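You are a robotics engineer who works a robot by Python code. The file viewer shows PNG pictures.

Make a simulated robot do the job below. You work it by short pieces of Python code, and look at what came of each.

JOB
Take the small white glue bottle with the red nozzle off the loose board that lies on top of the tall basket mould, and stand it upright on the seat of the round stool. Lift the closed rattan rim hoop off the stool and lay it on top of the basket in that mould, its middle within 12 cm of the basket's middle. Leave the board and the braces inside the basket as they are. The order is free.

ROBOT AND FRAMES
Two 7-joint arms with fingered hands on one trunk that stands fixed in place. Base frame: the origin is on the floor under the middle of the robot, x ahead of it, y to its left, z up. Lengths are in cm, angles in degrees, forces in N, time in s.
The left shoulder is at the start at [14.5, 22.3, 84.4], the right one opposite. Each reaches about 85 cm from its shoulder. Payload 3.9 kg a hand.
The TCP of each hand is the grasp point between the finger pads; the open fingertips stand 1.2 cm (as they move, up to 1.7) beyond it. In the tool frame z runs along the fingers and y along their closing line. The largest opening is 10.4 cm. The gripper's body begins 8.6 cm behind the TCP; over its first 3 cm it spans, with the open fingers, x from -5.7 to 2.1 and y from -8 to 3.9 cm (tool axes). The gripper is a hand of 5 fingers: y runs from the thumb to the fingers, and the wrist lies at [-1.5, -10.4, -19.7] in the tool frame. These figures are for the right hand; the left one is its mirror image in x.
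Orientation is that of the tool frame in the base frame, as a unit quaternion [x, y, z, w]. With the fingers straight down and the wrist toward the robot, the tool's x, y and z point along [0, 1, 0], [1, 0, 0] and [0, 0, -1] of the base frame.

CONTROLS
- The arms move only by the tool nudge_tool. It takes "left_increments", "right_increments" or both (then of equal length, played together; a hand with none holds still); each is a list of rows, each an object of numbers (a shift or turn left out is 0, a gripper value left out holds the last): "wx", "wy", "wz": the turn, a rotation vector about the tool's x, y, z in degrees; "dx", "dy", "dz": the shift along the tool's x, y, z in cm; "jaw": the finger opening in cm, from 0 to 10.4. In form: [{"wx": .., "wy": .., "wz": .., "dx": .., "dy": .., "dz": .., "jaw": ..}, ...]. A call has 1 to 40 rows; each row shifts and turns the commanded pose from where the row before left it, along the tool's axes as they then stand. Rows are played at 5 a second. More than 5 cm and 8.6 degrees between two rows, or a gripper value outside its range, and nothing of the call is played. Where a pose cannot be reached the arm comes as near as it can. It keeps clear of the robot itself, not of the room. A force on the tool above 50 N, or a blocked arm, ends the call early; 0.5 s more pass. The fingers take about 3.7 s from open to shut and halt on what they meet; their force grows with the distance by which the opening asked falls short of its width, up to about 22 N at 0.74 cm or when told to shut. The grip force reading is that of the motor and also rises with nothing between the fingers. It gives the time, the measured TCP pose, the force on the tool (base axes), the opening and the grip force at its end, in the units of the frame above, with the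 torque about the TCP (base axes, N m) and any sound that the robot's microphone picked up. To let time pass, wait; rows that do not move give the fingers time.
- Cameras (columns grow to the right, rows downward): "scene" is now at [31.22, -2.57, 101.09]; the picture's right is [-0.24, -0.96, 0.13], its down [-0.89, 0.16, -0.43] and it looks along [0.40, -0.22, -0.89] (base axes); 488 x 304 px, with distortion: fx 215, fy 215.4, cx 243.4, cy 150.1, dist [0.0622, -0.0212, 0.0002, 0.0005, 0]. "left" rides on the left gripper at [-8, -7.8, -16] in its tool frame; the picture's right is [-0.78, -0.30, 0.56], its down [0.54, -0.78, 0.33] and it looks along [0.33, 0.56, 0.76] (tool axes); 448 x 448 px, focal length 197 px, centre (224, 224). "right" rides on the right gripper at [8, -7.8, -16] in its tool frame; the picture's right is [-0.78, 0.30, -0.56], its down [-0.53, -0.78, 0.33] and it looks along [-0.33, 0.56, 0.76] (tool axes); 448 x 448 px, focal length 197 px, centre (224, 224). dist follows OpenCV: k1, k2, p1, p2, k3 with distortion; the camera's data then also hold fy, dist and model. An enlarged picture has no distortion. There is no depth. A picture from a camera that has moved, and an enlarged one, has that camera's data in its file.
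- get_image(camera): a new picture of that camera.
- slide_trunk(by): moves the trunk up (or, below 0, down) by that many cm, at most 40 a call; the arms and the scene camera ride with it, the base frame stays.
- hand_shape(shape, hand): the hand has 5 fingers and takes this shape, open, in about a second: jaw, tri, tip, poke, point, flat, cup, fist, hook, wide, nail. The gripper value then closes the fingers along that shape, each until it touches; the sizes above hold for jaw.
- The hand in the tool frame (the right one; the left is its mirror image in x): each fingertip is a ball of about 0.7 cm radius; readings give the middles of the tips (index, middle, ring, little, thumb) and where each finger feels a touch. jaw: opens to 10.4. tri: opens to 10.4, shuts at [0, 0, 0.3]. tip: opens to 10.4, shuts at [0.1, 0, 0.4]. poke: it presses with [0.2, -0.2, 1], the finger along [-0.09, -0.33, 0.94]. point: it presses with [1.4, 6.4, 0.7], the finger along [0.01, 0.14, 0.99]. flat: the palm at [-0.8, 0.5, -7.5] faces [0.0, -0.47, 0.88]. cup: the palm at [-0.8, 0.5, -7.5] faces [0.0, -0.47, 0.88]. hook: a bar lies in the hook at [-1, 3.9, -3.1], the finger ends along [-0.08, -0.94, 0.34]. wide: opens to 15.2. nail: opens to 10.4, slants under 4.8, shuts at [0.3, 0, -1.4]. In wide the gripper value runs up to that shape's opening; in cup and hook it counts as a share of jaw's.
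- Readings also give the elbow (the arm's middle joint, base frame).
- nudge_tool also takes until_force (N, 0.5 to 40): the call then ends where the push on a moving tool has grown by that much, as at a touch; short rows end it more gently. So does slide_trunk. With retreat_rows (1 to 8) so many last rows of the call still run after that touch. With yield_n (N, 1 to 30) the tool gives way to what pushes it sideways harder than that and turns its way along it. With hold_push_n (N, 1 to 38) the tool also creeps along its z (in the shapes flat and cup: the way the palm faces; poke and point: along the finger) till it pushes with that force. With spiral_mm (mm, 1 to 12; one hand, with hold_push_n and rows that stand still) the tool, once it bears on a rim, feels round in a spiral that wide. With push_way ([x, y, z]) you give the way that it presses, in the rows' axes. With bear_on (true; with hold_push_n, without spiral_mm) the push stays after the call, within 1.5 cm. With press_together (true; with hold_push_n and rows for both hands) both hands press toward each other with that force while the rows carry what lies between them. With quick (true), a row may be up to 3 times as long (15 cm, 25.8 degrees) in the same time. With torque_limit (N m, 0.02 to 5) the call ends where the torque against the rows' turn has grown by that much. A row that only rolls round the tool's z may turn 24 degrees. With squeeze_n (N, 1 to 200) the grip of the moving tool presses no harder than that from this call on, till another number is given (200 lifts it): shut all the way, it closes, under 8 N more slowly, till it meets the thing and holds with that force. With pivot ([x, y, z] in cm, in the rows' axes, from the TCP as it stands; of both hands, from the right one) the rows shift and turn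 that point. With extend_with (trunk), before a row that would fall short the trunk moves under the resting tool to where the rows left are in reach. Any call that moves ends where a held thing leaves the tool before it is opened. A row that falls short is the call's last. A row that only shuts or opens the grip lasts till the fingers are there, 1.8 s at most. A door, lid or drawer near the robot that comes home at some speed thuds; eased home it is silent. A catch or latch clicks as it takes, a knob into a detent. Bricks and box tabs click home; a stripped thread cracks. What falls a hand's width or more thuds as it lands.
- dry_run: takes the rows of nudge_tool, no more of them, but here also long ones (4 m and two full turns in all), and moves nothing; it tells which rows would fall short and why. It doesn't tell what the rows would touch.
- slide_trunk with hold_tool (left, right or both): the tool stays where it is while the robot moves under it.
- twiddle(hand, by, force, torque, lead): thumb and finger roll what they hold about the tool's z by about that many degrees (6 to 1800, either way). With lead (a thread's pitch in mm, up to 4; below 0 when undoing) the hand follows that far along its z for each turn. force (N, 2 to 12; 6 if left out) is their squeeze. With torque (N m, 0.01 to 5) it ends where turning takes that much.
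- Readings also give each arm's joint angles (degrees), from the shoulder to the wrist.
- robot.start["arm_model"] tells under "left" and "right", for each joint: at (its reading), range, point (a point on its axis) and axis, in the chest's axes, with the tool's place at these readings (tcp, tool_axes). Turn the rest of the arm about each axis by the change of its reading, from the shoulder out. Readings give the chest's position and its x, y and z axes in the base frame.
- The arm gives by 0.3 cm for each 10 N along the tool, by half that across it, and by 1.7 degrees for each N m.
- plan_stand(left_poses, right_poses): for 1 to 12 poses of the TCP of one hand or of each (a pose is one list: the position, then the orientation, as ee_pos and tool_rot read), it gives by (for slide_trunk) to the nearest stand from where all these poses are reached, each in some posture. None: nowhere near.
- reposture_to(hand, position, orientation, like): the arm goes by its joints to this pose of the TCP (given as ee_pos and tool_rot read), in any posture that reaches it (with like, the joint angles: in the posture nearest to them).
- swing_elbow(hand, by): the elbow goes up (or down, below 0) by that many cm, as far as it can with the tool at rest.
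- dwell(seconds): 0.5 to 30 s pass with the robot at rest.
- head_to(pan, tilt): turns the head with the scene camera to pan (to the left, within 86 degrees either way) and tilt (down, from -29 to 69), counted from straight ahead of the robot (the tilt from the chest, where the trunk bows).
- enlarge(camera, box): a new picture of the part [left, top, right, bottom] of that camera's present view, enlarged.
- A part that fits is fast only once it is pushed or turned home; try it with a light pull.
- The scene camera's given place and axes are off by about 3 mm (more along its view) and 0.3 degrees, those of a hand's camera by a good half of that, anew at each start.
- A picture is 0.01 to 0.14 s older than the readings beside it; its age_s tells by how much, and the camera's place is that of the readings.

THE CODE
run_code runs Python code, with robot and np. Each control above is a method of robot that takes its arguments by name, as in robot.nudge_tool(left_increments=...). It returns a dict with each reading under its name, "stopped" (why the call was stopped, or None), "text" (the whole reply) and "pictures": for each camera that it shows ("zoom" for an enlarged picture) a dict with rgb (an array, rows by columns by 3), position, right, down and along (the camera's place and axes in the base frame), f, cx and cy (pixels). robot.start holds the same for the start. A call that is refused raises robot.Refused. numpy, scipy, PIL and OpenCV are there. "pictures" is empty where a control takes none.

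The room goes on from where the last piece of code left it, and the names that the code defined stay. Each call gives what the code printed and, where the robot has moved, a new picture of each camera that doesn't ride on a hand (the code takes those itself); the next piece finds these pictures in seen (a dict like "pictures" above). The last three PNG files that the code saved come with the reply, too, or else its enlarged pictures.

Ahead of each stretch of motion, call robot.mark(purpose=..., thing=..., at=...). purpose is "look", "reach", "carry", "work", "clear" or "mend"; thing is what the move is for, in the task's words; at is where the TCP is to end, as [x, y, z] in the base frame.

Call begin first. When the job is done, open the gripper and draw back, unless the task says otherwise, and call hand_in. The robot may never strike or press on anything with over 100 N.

Request:
begin()

```text
The code runs in /workdir/runs/start0.
time: 0.0
left_ee_pos: [43.62, 0.33, 54.45]
left_tool_rot: [0.707, 0.707, 0.0, -0.002]
left_force: [-0.5, -0.9, 0.7]
left_torque: [0.01, -0.02, 0.03]
left_finger_gap: 10.36
left_grasp_force: 0.0
left_shape: jaw
left_fingertips: [[-0.49, 5.9, 0.29], [1.1, 5.9, 0.42], [2.82, 5.97, 0.04], [4.32, 5.65, -1.91], [0.1, -5.86, 0.17]]
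left_joint angles: [34.4, -6.3, -47.2, 132.0, -28.5, -110.9, 30.1]
left_elbow: [18.85, 17.05, 52.39]
right_ee_pos: [38.18, -40.0, 54.65]
right_tool_rot: [0.706, 0.708, 0.0, 0.0]
right_force: [0.1, -1.0, -0.1]
right_torque: [-0.04, -0.01, -0.01]
right_finger_gap: 10.36
right_grasp_force: 0.1
right_shape: jaw
right_fingertips: [[0.6, 5.82, 0.31], [-1.07, 5.86, 0.42], [-2.87, 5.9, 0.03], [-4.31, 5.73, -1.86], [0.01, -5.85, 0.19]]
right_joint angles: [-21.9, 44.9, 45.5, 140.3, 53.5, -65.7, 14.0]
right_elbow: [-1.87, -46.22, 69.34]
trunk travel left (down, up): [-1.3, 37.9]
chest position: [11.14, -0.1, 86.14]
chest axes: [[0.8755, 0.0013, -0.4832], [-0.0004, 1.0, 0.002], [0.4832, -0.0015, 0.8755]]
head pan, tilt: [-15.8, 36.0]
at 0 s; pictures: scene
```

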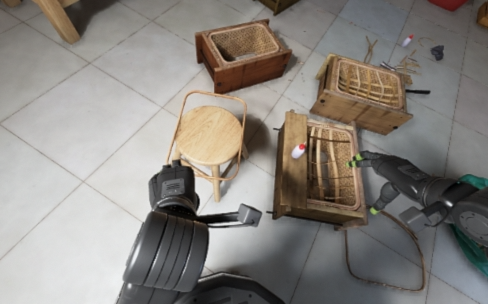

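```python
from PIL import Image
import json
print(robot.start.keys())
print({k:v for k,v in robot.start['pictures']['scene'].items() if k!='rgb'})
print(robot.start['arm_model'])
def save(p,name,s=1):
    im=Image.fromarray(np.asarray(p['rgb']).astype(np.uint8))
    if s!=1: im=im.resize((int(im.width*s),int(im.height*s)),Image.LANCZOS)
    im.save(name)
def meta(p): return {k:v for k,v in p.items() if k!='rgb'}
S0=robot.start['pictures']['scene']
save(S0,'s0.png',3)
Z1=robot.enlarge(camera='scene',box=[150,80,270,210])['pictures']['zoom']
Z2=robot.enlarge(camera='scene',box=[260,100,390,240])['pictures']['zoom']
print(meta(Z1),Z1['rgb'].shape);print(meta(Z2),Z2['rgb'].shape)
save(Z1,'z1.png');save(Z2,'z2.png')
```

```text
dict_keys(['stopped', 'text', 'time', 'left_ee_pos', 'left_tool_rot', 'left_force', 'left_torque', 'left_finger_gap', 'left_grasp_force', 'left_shape', 'left_fingertips', 'left_joint angles', 'left_elbow', 'right_ee_pos', 'right_tool_rot', 'right_force', 'right_torque', 'right_finger_gap', 'right_grasp_force', 'right_shape', 'right_fingertips', 'right_joint angles', 'right_elbow', 'trunk travel left (down, up)', 'chest position', 'chest axes', 'head pan, tilt', 'pictures', 'arm_model'])
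{'position': array([ 31.22,  -2.57, 101.09]), 'right': array([-0.2373, -0.9628,  0.1293]), 'down': array([-0.8862,  0.16  , -0.4349]), 'along': array([ 0.398 , -0.2178, -0.8912]), 'f': 215.0, 'cx': 243.4, 'cy': 150.1, 'fy': 215.4, 'dist': array([ 0.0622, -0.0212,  0.0002,  0.0005,  0.    ]), 'model': 'radial', 'age_s': 0.019}
{'left': {'at': [34.44, -6.35, -47.18, 132.03, -28.52, -110.87, 30.07], 'range': [[-66.0, 170.0], [-23.0, 147.0], [-147.0, 147.0], [2.0, 144.0], [-164.0, 164.0], [-115.0, 115.0], [-172.0, 172.0]], 'point': [[3.86, 15.52, -0.02], [3.86, 22.47, -0.03], [9.4, 21.36, -8.07], [23.34, 17.33, -25.94], [24.91, 11.68, -17.98], [24.99, 2.1, 0.21], [30.01, 2.08, -2.03]], 'axis': [[-0.0009, -1.0, 0.0017], [0.8238, 0.0002, 0.5669], [-0.5633, 0.1125, 0.8185], [-0.6475, -0.6755, -0.3528], [-0.004, 0.4659, -0.8848], [-0.2051, -0.8664, -0.4553], [-0.9131, 0.0018, 0.4078]], 'slides': [False, False, False, False, False, False, False], 'tcp': [43.67, 0.55, -11.99], 'tool_axes': [[0.0008, 1.0, -0.0026], [0.8752, 0.0005, 0.4838], [0.4838, -0.0027, -0.8752]]}, 'right': {'at': [-21.88, 44.91, 45.53, 140.34, 53.47, -65.7, 13.97], 'range': [[-66.0, 170.0], [-23.0, 147.0], [-147.0, 147.0], [2.0, 144.0], [-164.0, 164.0], [-115.0, 115.0], [-172.0, 172.0]], 'point': [[3.83, -15.19, 0.03], [3.82, -22.14, 0.05], [1.23, -29.09, -6.4], [-3.14, -46.31, -21.04], [4.95, -45.85, -15.38], [20.1, -41.3, -2.25], [25.12, -41.31, -4.49]], 'axis': [[-0.0009, -1.0, 0.0017], [-0.9286, 0.0015, 0.3711], [-0.2635, -0.7069, -0.6564], [-0.4795, -0.4945, 0.7249], [0.7371, 0.2213, 0.6385], [0.0972, -0.9698, 0.2239], [0.9128, -0.0027, -0.4083]], 'slides': [False, False, False, False, False, False, False], 'tcp': [38.78, -39.87, -14.47], 'tool_axes': [[0.0014, 1.0, -0.0036], [0.8755, 0.0006, 0.4833], [0.4833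, -0.0039, -0.8755]]}}
{'position': array([ 31.22,  -2.57, 101.09]), 'right': array([-0.2373, -0.9628,  0.1293]), 'down': array([-0.8862,  0.16  , -0.4349]), 'along': array([ 0.398 , -0.2178, -0.8912]), 'f': 513.9, 'cx': 322.6, 'cy': 166.0, 'age_s': 0.019} (308, 488, 3)
{'position': array([ 31.22,  -2.57, 101.09]), 'right': array([-0.2373, -0.9628,  0.1293]), 'down': array([-0.8862,  0.16  , -0.4349]), 'along': array([ 0.398 , -0.2178, -0.8912]), 'f': 478.0, 'cx': 66.7, 'cy': 110.7, 'age_s': 0.019} (308, 488, 3)
at 0 s; pictures: s0.png, z1.png, z2.png
```

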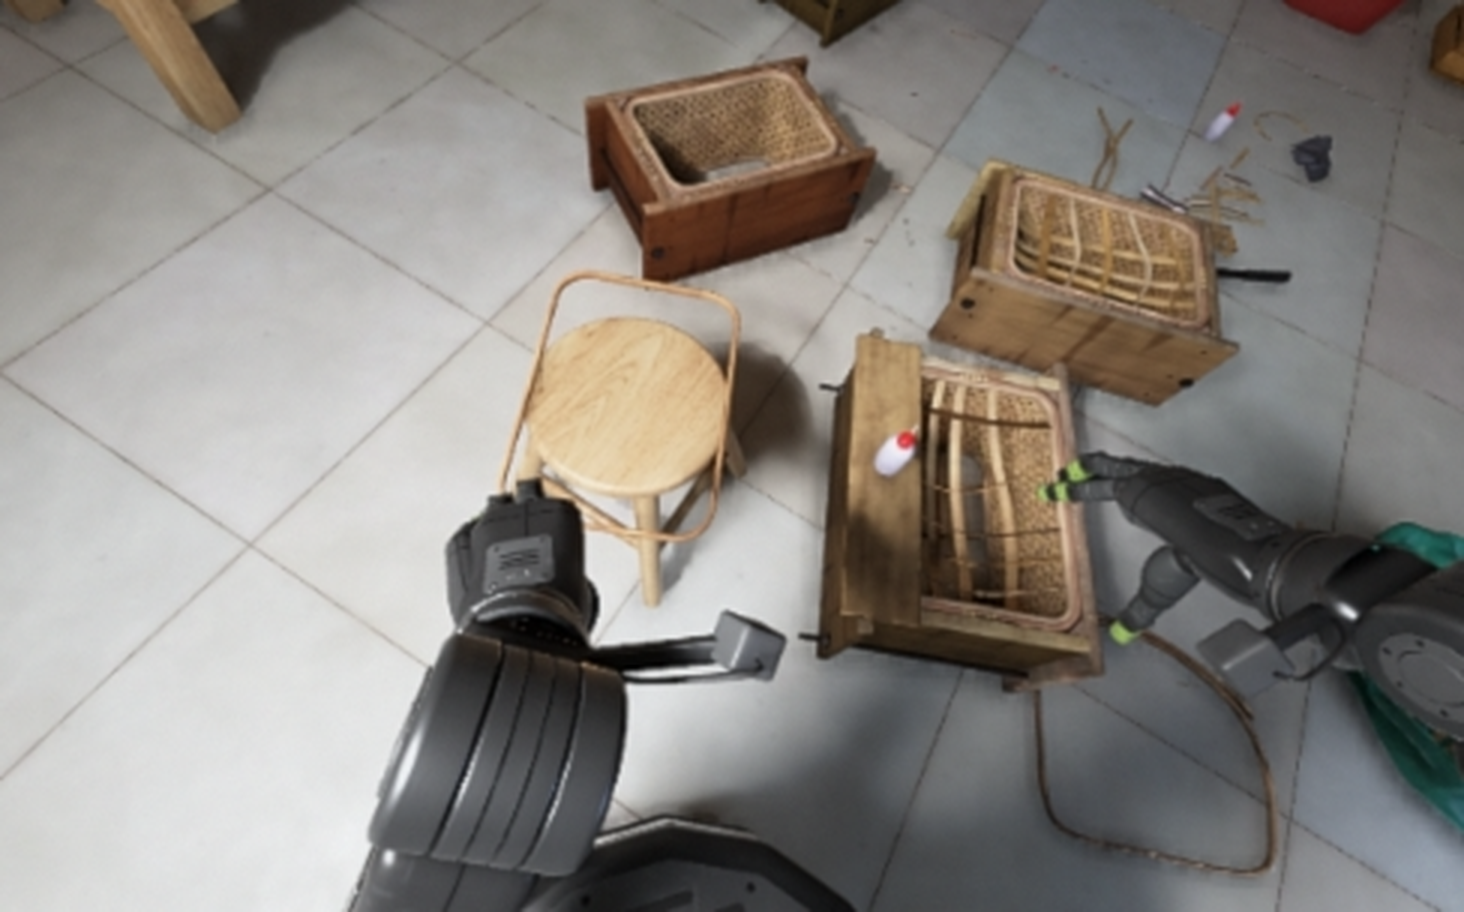

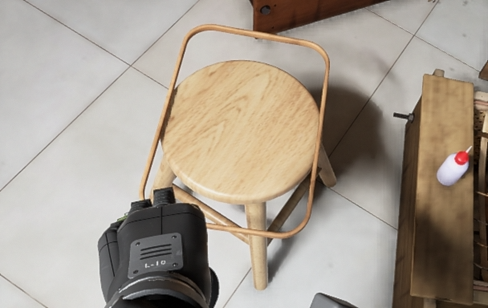

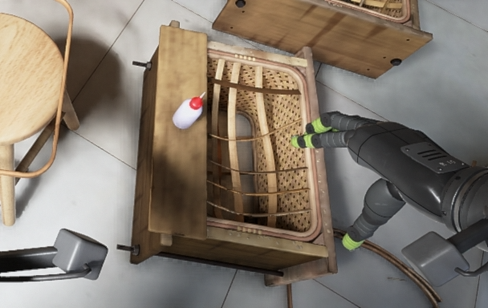

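```python
L0=robot.get_image(camera='left')['pictures']['left']
R0=robot.get_image(camera='right')['pictures']['right']
print(meta(L0));print(meta(R0))
save(L0,'l0.png',2);save(R0,'r0.png',2)
```

```text
{'position': array([35.87, -7.73, 70.39]), 'right': array([-0.2949, -0.7766, -0.5567]), 'down': array([-0.7782,  0.5333, -0.3317]), 'along': array([ 0.5545,  0.3354, -0.7616]), 'f': 197.4, 'cx': 224.0, 'cy': 224.0, 'age_s': 0.023}
{'position': array([ 30.41, -32.15,  70.56]), 'right': array([ 0.2976, -0.7764,  0.5556]), 'down': array([-0.7764, -0.5354, -0.3324]), 'along': array([ 0.5555, -0.3324, -0.7622]), 'f': 197.4, 'cx': 224.0, 'cy': 224.0, 'age_s': 0.036}
at 0 s; pictures: l0.png, r0.png
```

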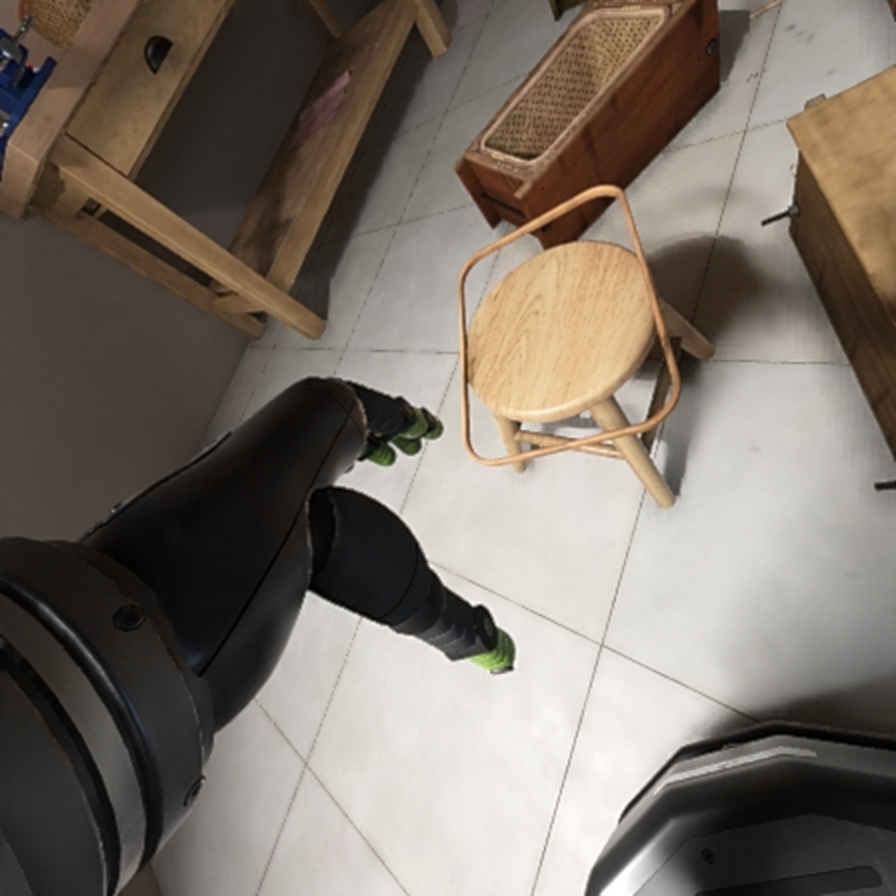

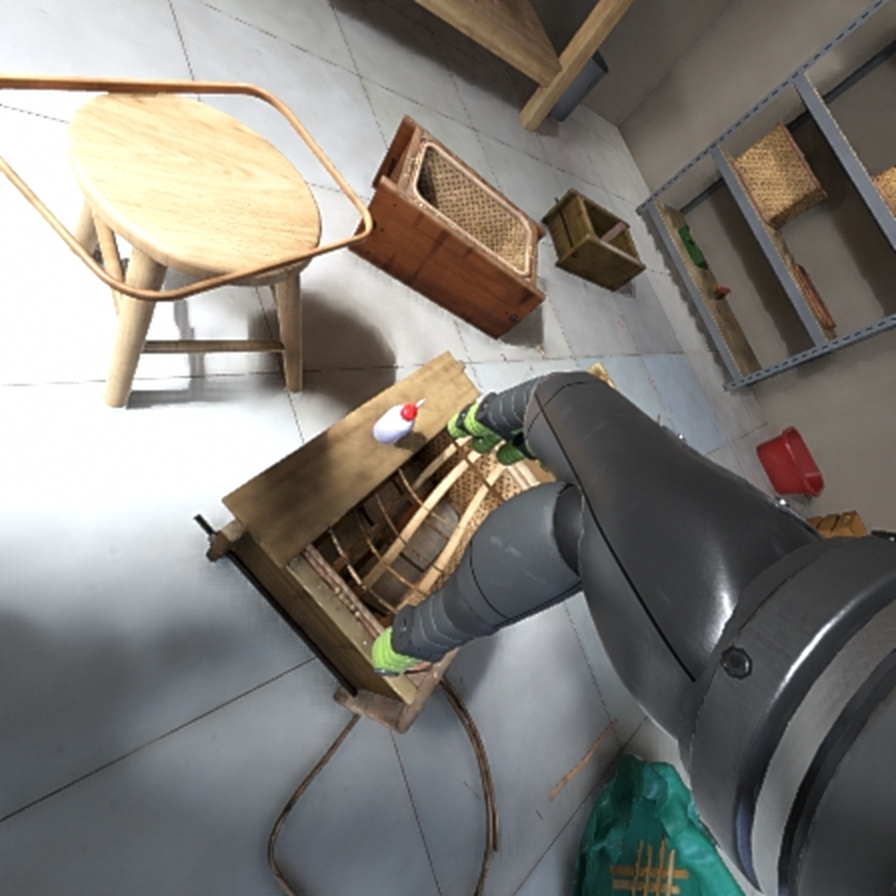

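```python
def zoom(cam,box):
    return robot.enlarge(camera=cam,box=box)['pictures']['zoom']
ZB_s=zoom('scene',[268,132,332,172])
ZB_r=zoom('right',[168,180,232,244])
print(meta(ZB_s),ZB_s['rgb'].shape);print(meta(ZB_r),ZB_r['rgb'].shape)
save(ZB_s,'zbs.png',2);save(ZB_r,'zbr.png',2)
```

```text
{'position': array([ 31.22,  -2.57, 101.09]), 'right': array([-0.2373, -0.9628,  0.1293]), 'down': array([-0.8862,  0.16  , -0.4349]), 'along': array([ 0.398 , -0.2178, -0.8912]), 'f': 1661.7, 'cx': -190.1, 'cy': 139.4, 'age_s': 0.019} (308, 488, 3)
{'position': array([ 30.41, -32.15,  70.56]), 'right': array([ 0.2976, -0.7764,  0.5556]), 'down': array([-0.7764, -0.5354, -0.3324]), 'along': array([ 0.5555, -0.3324, -0.7622]), 'f': 1381.8, 'cx': 392.0, 'cy': 308.0, 'age_s': 0.036} (448, 448, 3)
at 0 s; pictures: zbs.png, zbr.png
```

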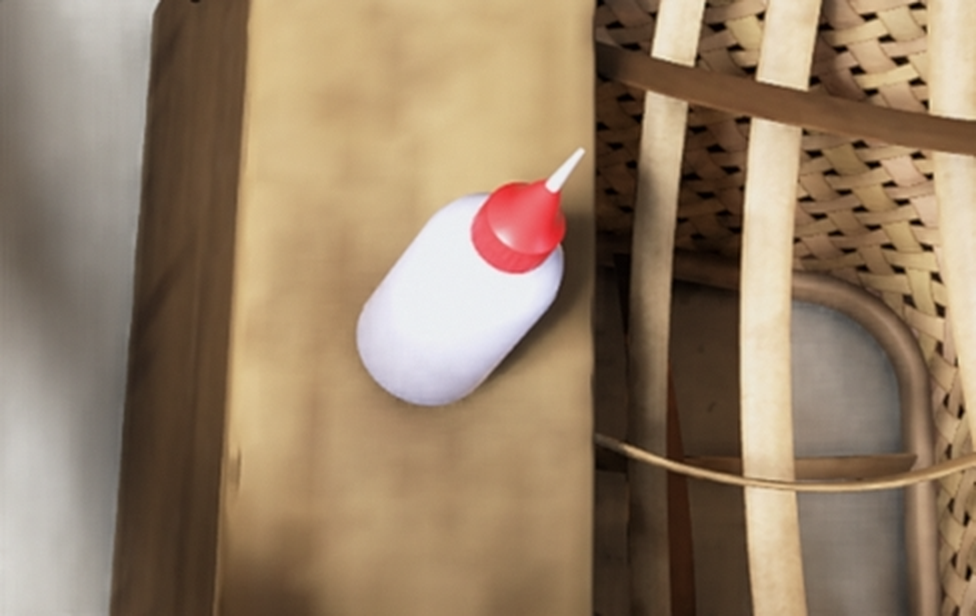

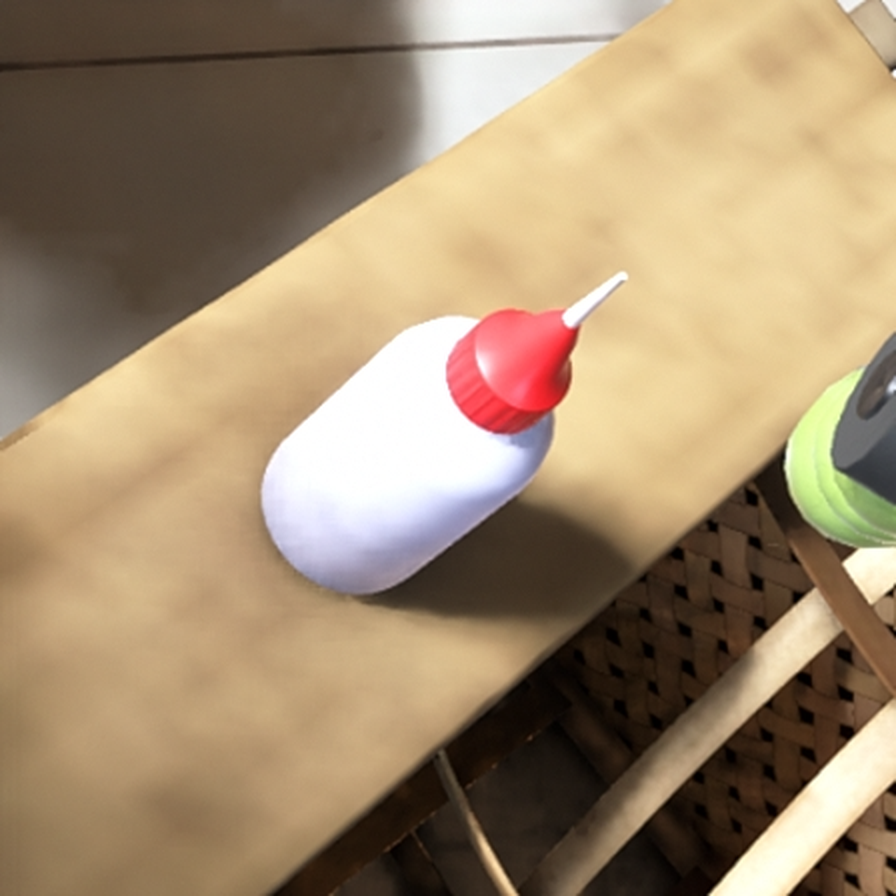

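```python
import cv2
def ray(p,u,v,s=1):
    # u,v in picture scaled by s
    u=(u+0.5)/s-0.5; v=(v+0.5)/s-0.5
    if 'dist' in p and p['dist'] is not None:
        K=np.array([[p['f'],0,p['cx']],[0,p.get('fy',p['f']),p['cy']],[0,0,1]])
        x,y=cv2.undistortPoints(np.array([[[u,v]]],float),K,np.array(p['dist'],float))[0,0]
    else:
        x=(u-p['cx'])/p['f']; y=(v-p['cy'])/p['f']
    d=np.array(p['along'])+x*np.array(p['right'])+y*np.array(p['down'])
    return np.array(p['position'],float), d/np.linalg.norm(d)
def tri(*rays):
    A=np.zeros((3,3));b=np.zeros(3)
    for o,d in rays:
        M=np.eye(3)-np.outer(d,d);A+=M;b+=M@o
    P=np.linalg.solve(A,b)
    return P.round(2),[round(float(np.linalg.norm(np.cross(P-o,d))),2) for o,d in rays]
def onz(r,z):
    o,d=r; return (o+d*(z-o[2])/d[2])
def proj(p,P,s=1):
    P=np.atleast_2d(P)-np.array(p['position'])
    z=P@np.array(p['along']);x=P@np.array(p['right'])/z;y=P@np.array(p['down'])/z
    if 'dist' in p:
        k1,k2,p1,p2,k3=p['dist'];r2=x*x+y*y;k=1+k1*r2+k2*r2*r2
        x,y=x*k+2*p1*x*y+p2*(r2+2*x*x),y*k+p1*(r2+2*y*y)+2*p2*x*y
    u=p['cx']+p['f']*x;v=p['cy']+p.get('fy',p['f'])*y
    return np.stack([(u+0.5)*s-0.5,(v+0.5)*s-0.5],1)
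print('tip',tri(ray(ZB_s,582,151,2),ray(ZB_r,624,275,2)))
print('cone top',tri(ray(ZB_s,552,187,2),ray(ZB_r,570,320,2)))
print('cap top centre',tri(ray(ZB_s,524,219,2),ray(ZB_r,522,358,2)))
print('bottom',tri(ray(ZB_s,425,340,2),ray(ZB_r,350,508,2)))
ZS_s=zoom('scene',[150,82,260,190])
ZS_l=zoom('left',[215,85,365,255])
ZS_r=zoom('right',[0,20,200,220])
save(ZS_s,'a.png',3);save(ZS_l,'b.png',2);save(ZS_r,'c.png',2)
```

```text
tip (array([ 60.02, -42.38,  35.14]), [0.21, 0.21])
cone top (array([ 60.04, -42.38,  33.26]), [0.21, 0.21])
cap top centre (array([ 60.07, -42.36,  31.52]), [0.23, 0.23])
bottom (array([ 60.19, -42.53,  24.03]), [0.21, 0.21])
at 0 s; pictures: a.png, b.png, c.png
```

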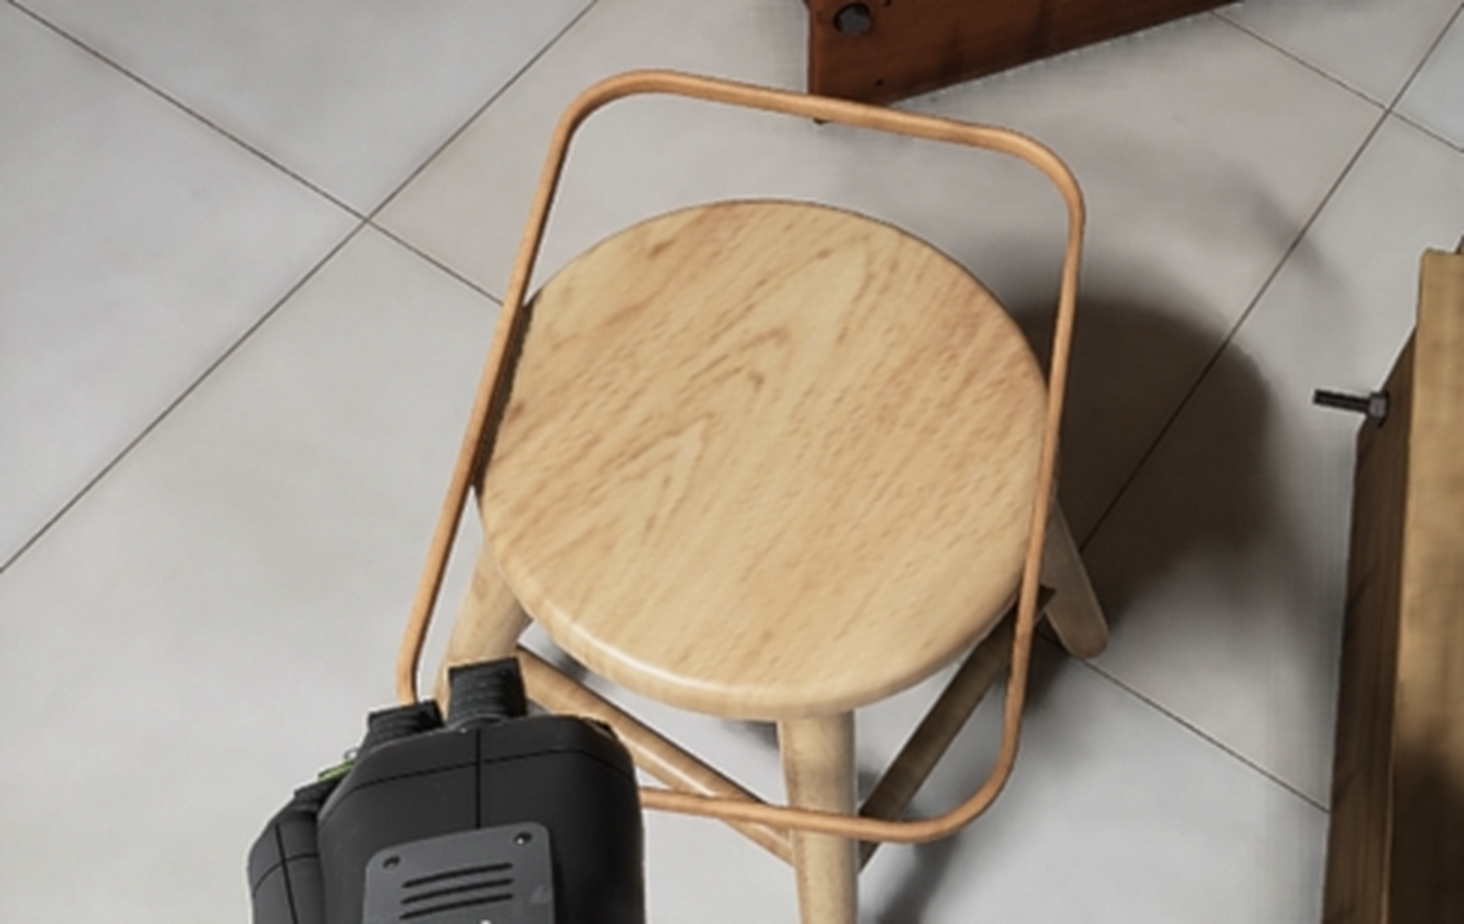

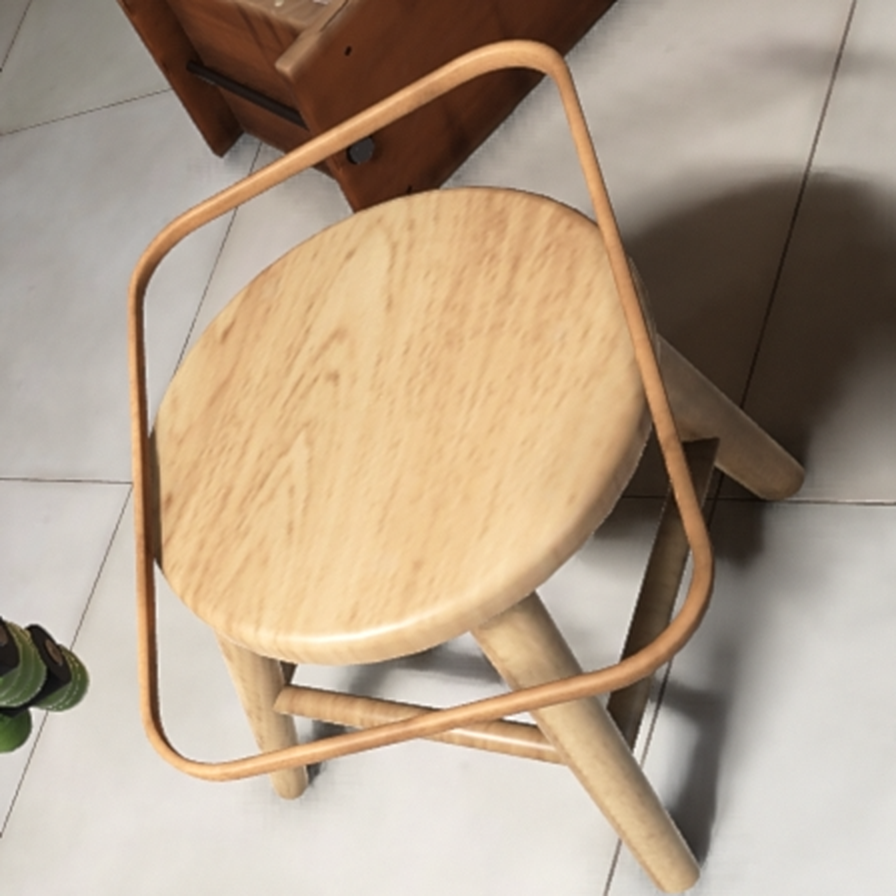

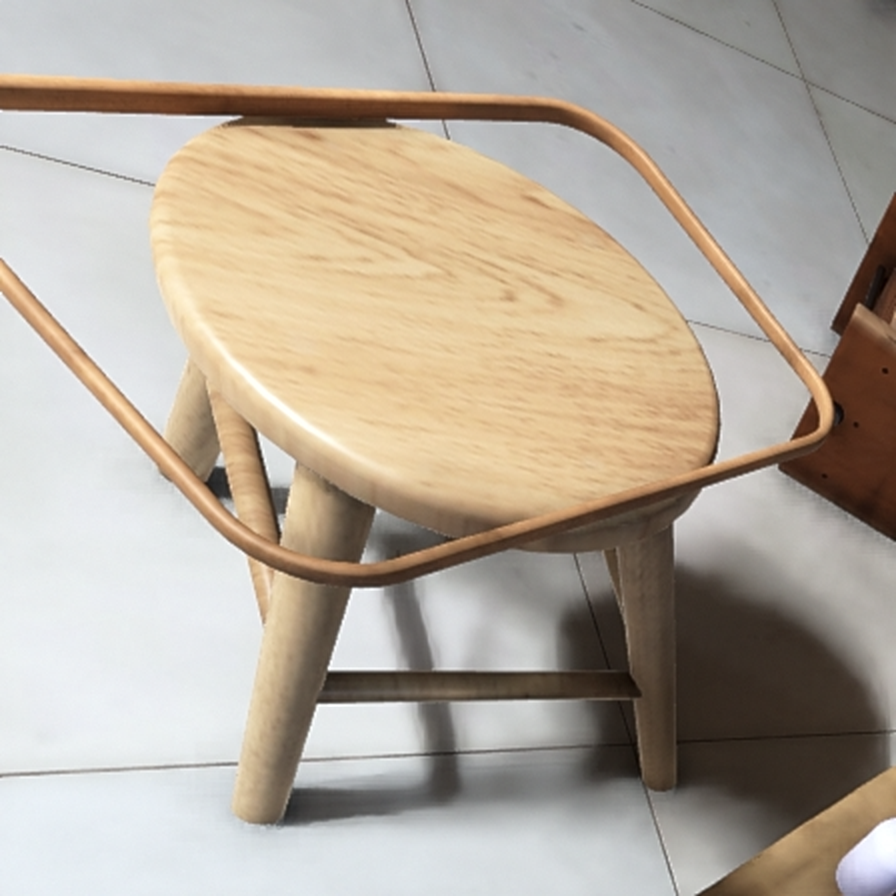

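```python
from scipy.optimize import least_squares
hs=[(650,81),(750,97),(850,113),(950,131),(1020,146),(1068,190),(1072,260),(1058,380),(1040,520),(1023,650),(1008,760),(965,815),(900,833),(800,820),(700,805),(407,680),(425,600),(465,465),(505,335),(545,195),(580,107)]
hl=[(520,54),(440,82),(350,132),(260,183),(180,229),(140,280),(138,400),(144,550),(149,690),(165,750),(220,772),(330,749),(450,719),(570,689),(660,652),(702,580),(680,480),(645,360),(610,235),(575,115)]
hr=[(20,93),(200,99),(400,105),(540,110),(610,137),(680,211),(750,298),(815,382),(824,425),(780,454),(650,494),(520,535),(400,569),(330,573),(260,549),(180,474),(90,375),(10,286)]
def sd_rr(P,cx,cy,th,a,b,r):
    c,s=np.cos(th),np.sin(th)
    q=P[:,:2]-[cx,cy]; u=q@[c,s]; v=q@[-s,c]
    dx=np.abs(u)-(a-r);dy=np.abs(v)-(b-r)
    return np.hypot(np.maximum(dx,0),np.maximum(dy,0))+np.minimum(np.maximum(dx,dy),0)-r
rays=[ray(ZS_s,u,v,3) for u,v in hs]+[ray(ZS_l,u,v,2) for u,v in hl]+[ray(ZS_r,u,v,2) for u,v in hr]
def res(x):
    P=np.array([onz(r,x[6]) for r in rays]);return sd_rr(P,*x[:6])
f=least_squares(res,[72,-10,-0.3,20,14,4,28]);print(f.x,np.degrees(f.x[2]),np.abs(f.fun).max());print(f.fun.round(2))
HOOP=f.x.copy()
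ss=[(770,200),(650,218),(570,265),(900,228),(980,285),(1030,350)]
sl=[(470,187),(380,203),(290,253),(210,328),(550,199),(165,405)]
sr=[(450,140),(530,180),(620,250),(690,330),(200,135)]
# near edge (highlight of rounded top edge)
ss2=[(560,622),(650,675),(750,696),(850,690)]
sl2=[(260,638),(350,636),(420,620)]
sr2=[(205,335),(260,395),(330,445)]
rs=[ray(ZS_s,u,v,3) for u,v in ss+ss2]+[ray(ZS_l,u,v,2) for u,v in sl+sl2]+[ray(ZS_r,u,v,2) for u,v in sr+sr2]
def res2(x):
    P=np.array([onz(r,x[3]) for r in rs]);return np.hypot(P[:,0]-x[0],P[:,1]-x[1])-x[2]
g=least_squares(res2,[72,-10,14,28]);print(g.x,g.fun.round(2))
print('floor check foot',tri(ray(ZS_l,678,878,2),ray(ZS_r,258,812,2)), tri(ray(ZS_s,1085,640,3),ray(ZS_l,780,480,2),ray(ZS_r,659,783,2)))
ZM_s=zoom('scene',[262,102,378,236])
ZM_r=zoom('right',[90,165,290,375])
save(ZM_s,'a.png',3);save(ZM_r,'b.png',2)
```

```text
[72.59200162 -9.12855009 -0.34812095 17.58144563 12.08282338  4.44370458
 30.67918233] -19.945860939417376 0.36759050685095396
[-0.13 -0.22 -0.16 -0.21 -0.17 -0.07  0.09  0.14  0.13  0.11  0.14  0.18
  0.17  0.19  0.16 -0.01  0.01 -0.02 -0.11 -0.09 -0.05 -0.08  0.03  0.02
 -0.07 -0.    0.16  0.17  0.12  0.11  0.08 -0.07 -0.01 -0.05 -0.08 -0.15
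 -0.25 -0.25 -0.25 -0.19 -0.17 -0.12 -0.11 -0.05 -0.05  0.02  0.16  0.35
  0.37  0.1   0.11  0.12  0.18  0.05  0.02 -0.04 -0.12 -0.08 -0.07]
[72.38787944 -9.189989   12.419762   30.11552326] [-0.01  0.1  -0.02  0.05 -0.09 -0.01  0.14  0.14  0.14  0.29 -0.04  0.13
 -0.06 -0.04 -0.11 -0.09  0.11 -0.21 -0.12  0.11  0.06 -0.17  0.18 -0.16
 -0.17 -0.06 -0.07]
floor check foot (array([53.96, -9.1 , -0.86]), [0.07, 0.07]) (array([ 73.01, -28.2 ,  -0.74]), [0.33, 0.36, 0.11])
at 0 s; pictures: a.png, b.png
```

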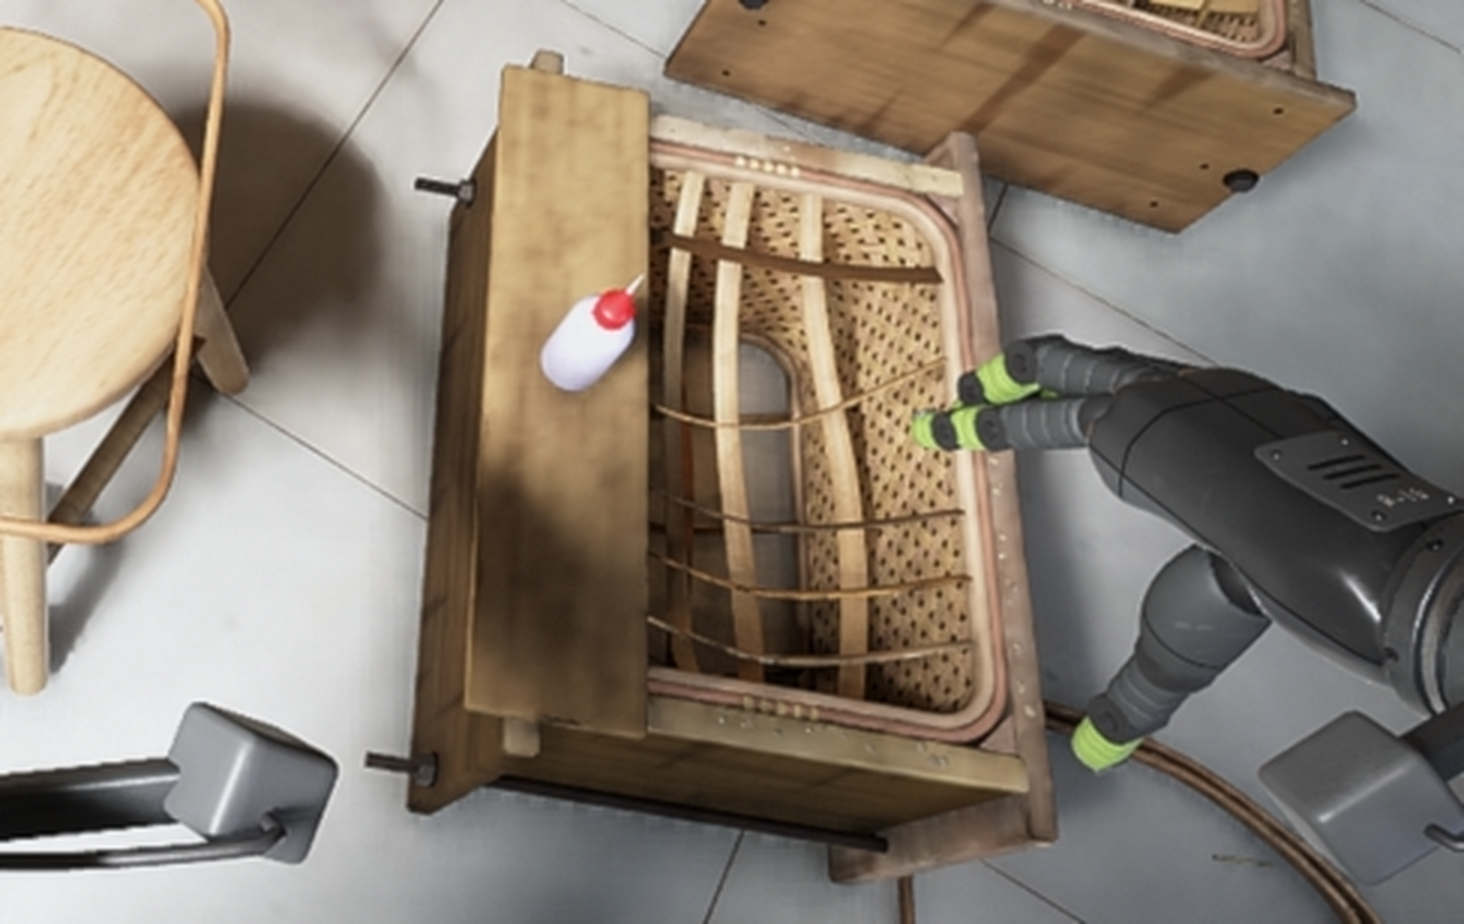

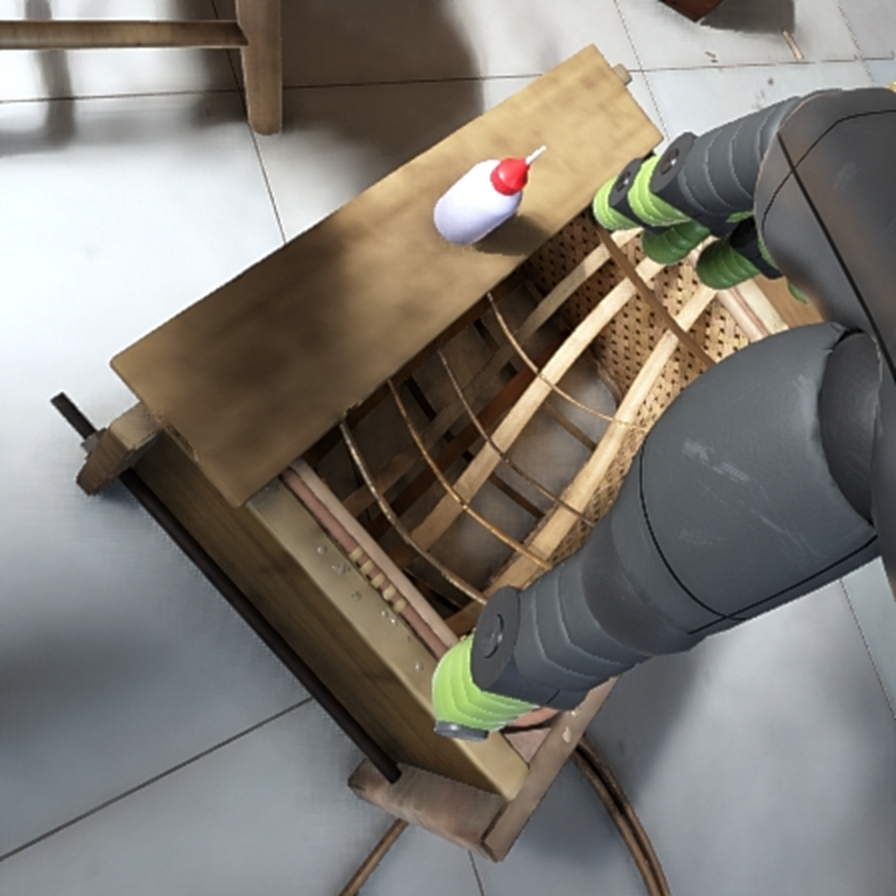

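```python
pairs={'board far-left':((502,67),(592,44)),'board far-right':((648,92),(664,138)),'board near-left':((465,708),(110,362)),'board near-right':((646,737),(236,504)),
'mould near right post':((1056,839),(500,860)),'near wall outer right':((1027,793),(513,799)),'lashing near':((780,708),(378,581))}
for k,(a,b) in pairs.items(): print(k,tri(ray(ZM_s,*a,3),ray(ZM_r,*b,2)))
for z in (21,22):
  print(z)
  for k,uv in {'lash far':(767,165),'lash near':(780,708),'rim right far':(953,260),'rim right near':(993,660),'rim right mid':(975,470),'far rim l':(655,150),'far rim r':(900,195),'near rim l':(655,685),'near rim r':(930,725),'left post far':(547,55),'left post near':(521,750),'right post far':(962,135),'right post near':(1043,838)}.items():
    print('  ',k,onz(ray(ZM_s,*uv,3),z).round(1))
```

```text
board far-left (array([ 81.56, -45.56,  23.61]), [0.32, 0.32])
board far-right (array([ 77.76, -54.46,  24.07]), [0.2, 0.2])
board near-left (array([ 42.41, -30.22,  22.2 ]), [0.2, 0.2])
board near-right (array([ 38.67, -39.09,  23.37]), [0.22, 0.22])
mould near right post (array([ 28.41, -62.91,  18.83]), [0.16, 0.16])
near wall outer right (array([ 31.26, -62.3 ,  19.11]), [0.31, 0.31])
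lashing near (array([ 38.67, -48.48,  21.07]), [0.19, 0.19])
21
   lash far [ 72.5 -62.5  21. ]
   lash near [ 38.5 -48.4  21. ]
   rim right far [ 63.4 -72.5  21. ]
   rim right near [ 38.3 -62.4  21. ]
   rim right mid [ 49.4 -67.   21. ]
   far rim l [ 74.9 -55.   21. ]
   far rim r [ 68.8 -71.   21. ]
   near rim l [ 41.3 -41.7  21. ]
   near rim r [ 35.7 -56.9  21. ]
   left post far [ 83.5 -50.2  21. ]
   left post near [ 39.6 -32.9  21. ]
   right post far [ 72.5 -77.9  21. ]
   right post near [ 28.6 -60.6  21. ]
22
   lash far [ 72.  -61.7  22. ]
   lash near [ 38.4 -47.9  22. ]
   rim right far [ 63.  -71.6  22. ]
   rim right near [ 38.2 -61.7  22. ]
   rim right mid [ 49.2 -66.2  22. ]
   far rim l [ 74.4 -54.4  22. ]
   far rim r [ 68.3 -70.2  22. ]
   near rim l [ 41.1 -41.2  22. ]
   near rim r [ 35.6 -56.2  22. ]
   left post far [ 82.8 -49.6  22. ]
   left post near [ 39.5 -32.5  22. ]
   right post far [ 72.  -76.9  22. ]
   right post near [ 28.6 -59.9  22. ]
at 0 s; pictures: none, as the robot has not moved
```

```python
ZR1=zoom('scene',[315,188,375,226])
ZR2=zoom('right',[135,260,205,330])
ZH1=zoom('left',[270,190,330,250])
save(ZR1,'a.png',2);save(ZR2,'b.png',2);save(ZH1,'c.png',2)
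print(ZH1['f'])
```

```text
1474.0
at 0 s; pictures: a.png, b.png, c.png
```

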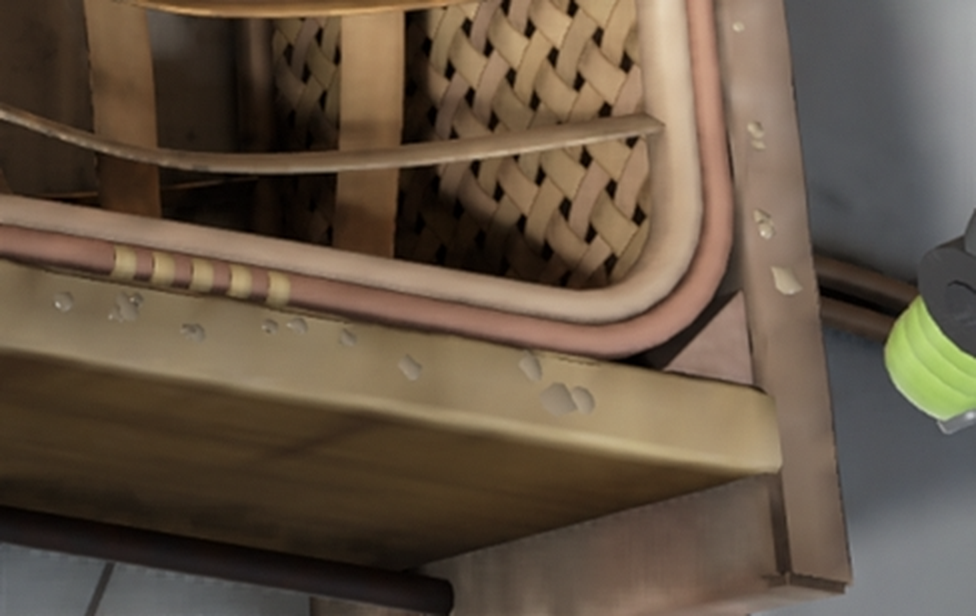

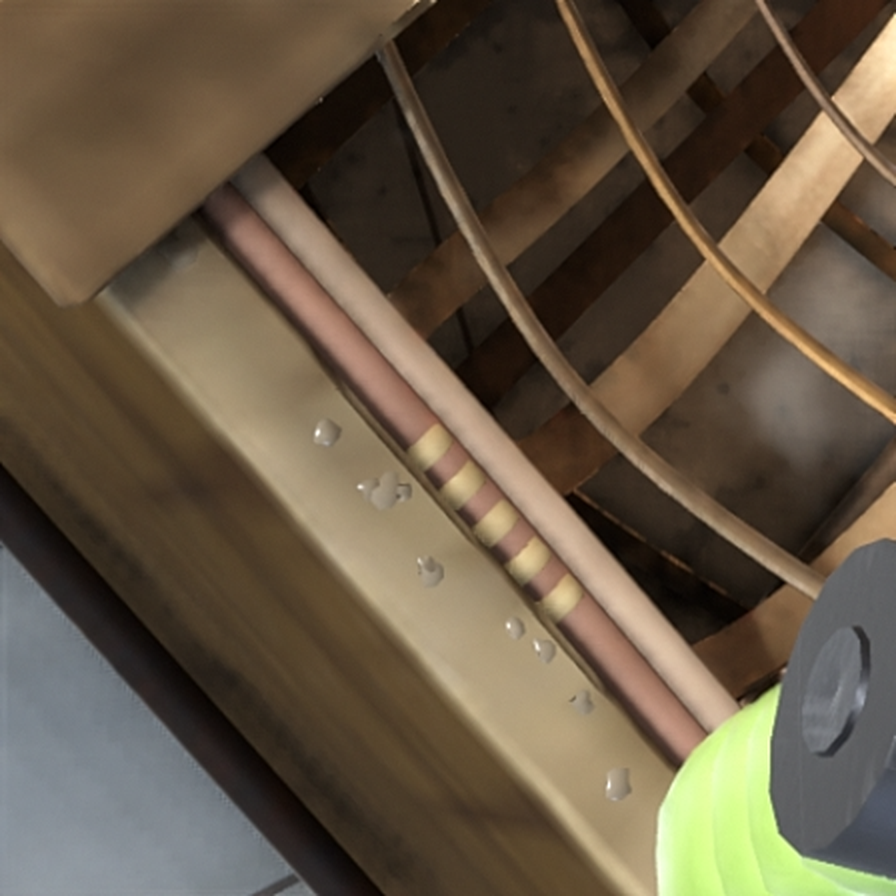

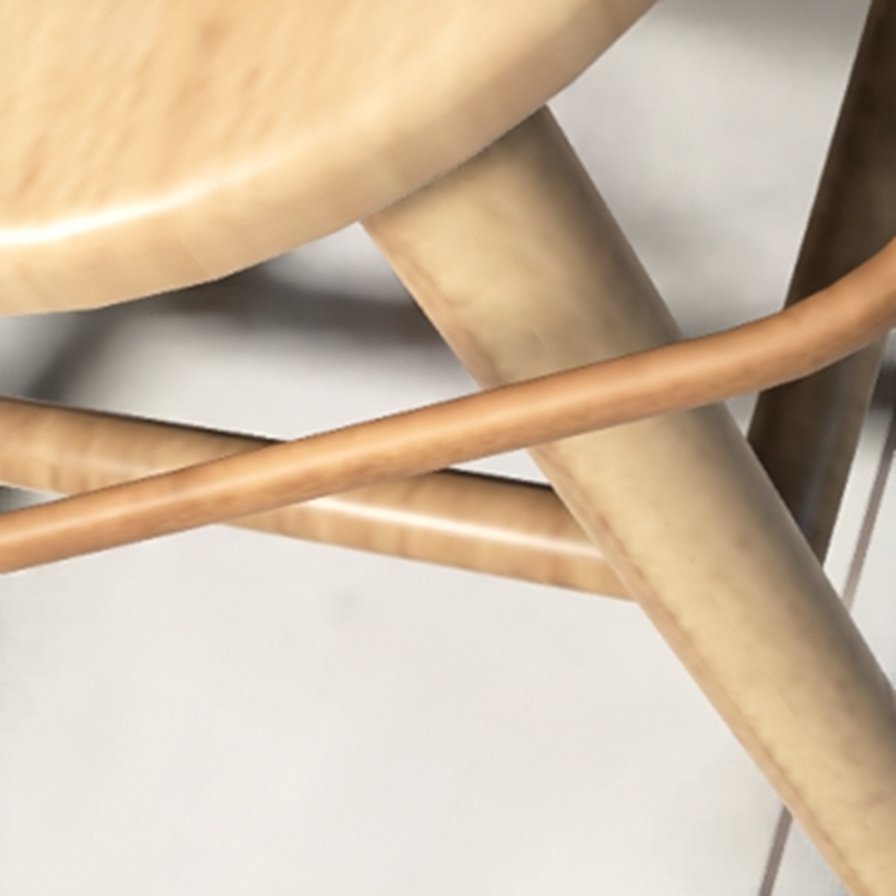

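```python
for a,b in [((63,301),(326,433)),((192,331),(429,571)),((270,326),(514,627)),((297,325),(543,650)),((411,368),(618,784)),((124,262),(430,447)),((202,276),(495,523)),((279,289),(561,598))]:
    print(tri(ray(ZR1,*a,2),ray(ZR2,*b,2)))
def topview(p,z,c,th,half=(28,24),ppc=16):
    # image: up = +u, left = +v
    u=np.array([np.cos(th),np.sin(th)]);v=np.array([-np.sin(th),np.cos(th)])
    H=int(2*half[0]*ppc);W=int(2*half[1]*ppc)
    jj,ii=np.meshgrid(np.arange(W),np.arange(H))
    U=half[0]-ii/ppc;V=half[1]-jj/ppc
    P=np.stack([c[0]+U*u[0]+V*v[0],c[1]+U*u[1]+V*v[1],np.full(U.shape,float(z))],-1).reshape(-1,3)
    uv=proj(p,P).astype(np.float32).reshape(H,W,2)
    im=cv2.remap(np.asarray(p['rgb']).astype(np.uint8),uv[...,0],uv[...,1],cv2.INTER_CUBIC)
    ov=im.copy()
    for k in range(-30,31,5):
        y=int((half[0]-k)*ppc);x=int((half[1]-k)*ppc)
        cv2.line(ov,(0,y),(W,y),(0,255,255),1);cv2.line(ov,(x,0),(x,H),(0,255,255),1)
        cv2.putText(ov,str(k),(2,y-2),0,0.5,(255,0,0),2);cv2.putText(ov,str(k),(x+2,14),0,0.5,(255,0,0),2)
    return cv2.addWeighted(im,0.6,ov,0.4,0)
BC=np.array([55.4,-55.3]);BT=np.radians(-22)
Image.fromarray(topview(ZM_s,21,BC,BT)).save('a.png')
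Image.fromarray(topview(ZM_s,23.3,BC,BT)).save('b.png')
Image.fromarray(topview(ZM_r,23.3,BC,BT)).save('c.png')
```

```text
(array([ 38.74, -44.62,  21.67]), [0.23, 0.23])
(array([ 37.4 , -47.54,  21.55]), [0.22, 0.22])
(array([ 37.1 , -49.42,  21.7 ]), [0.24, 0.24])
(array([ 36.98, -50.18,  21.55]), [0.23, 0.23])
(array([ 35.45, -52.64,  21.43]), [0.25, 0.25])
(array([ 39.29, -46.52,  21.61]), [0.24, 0.24])
(array([ 38.56, -48.25,  21.7 ]), [0.25, 0.25])
(array([ 37.87, -50.06,  21.66]), [0.26, 0.26])
at 0 s; pictures: a.png, b.png, c.png
```

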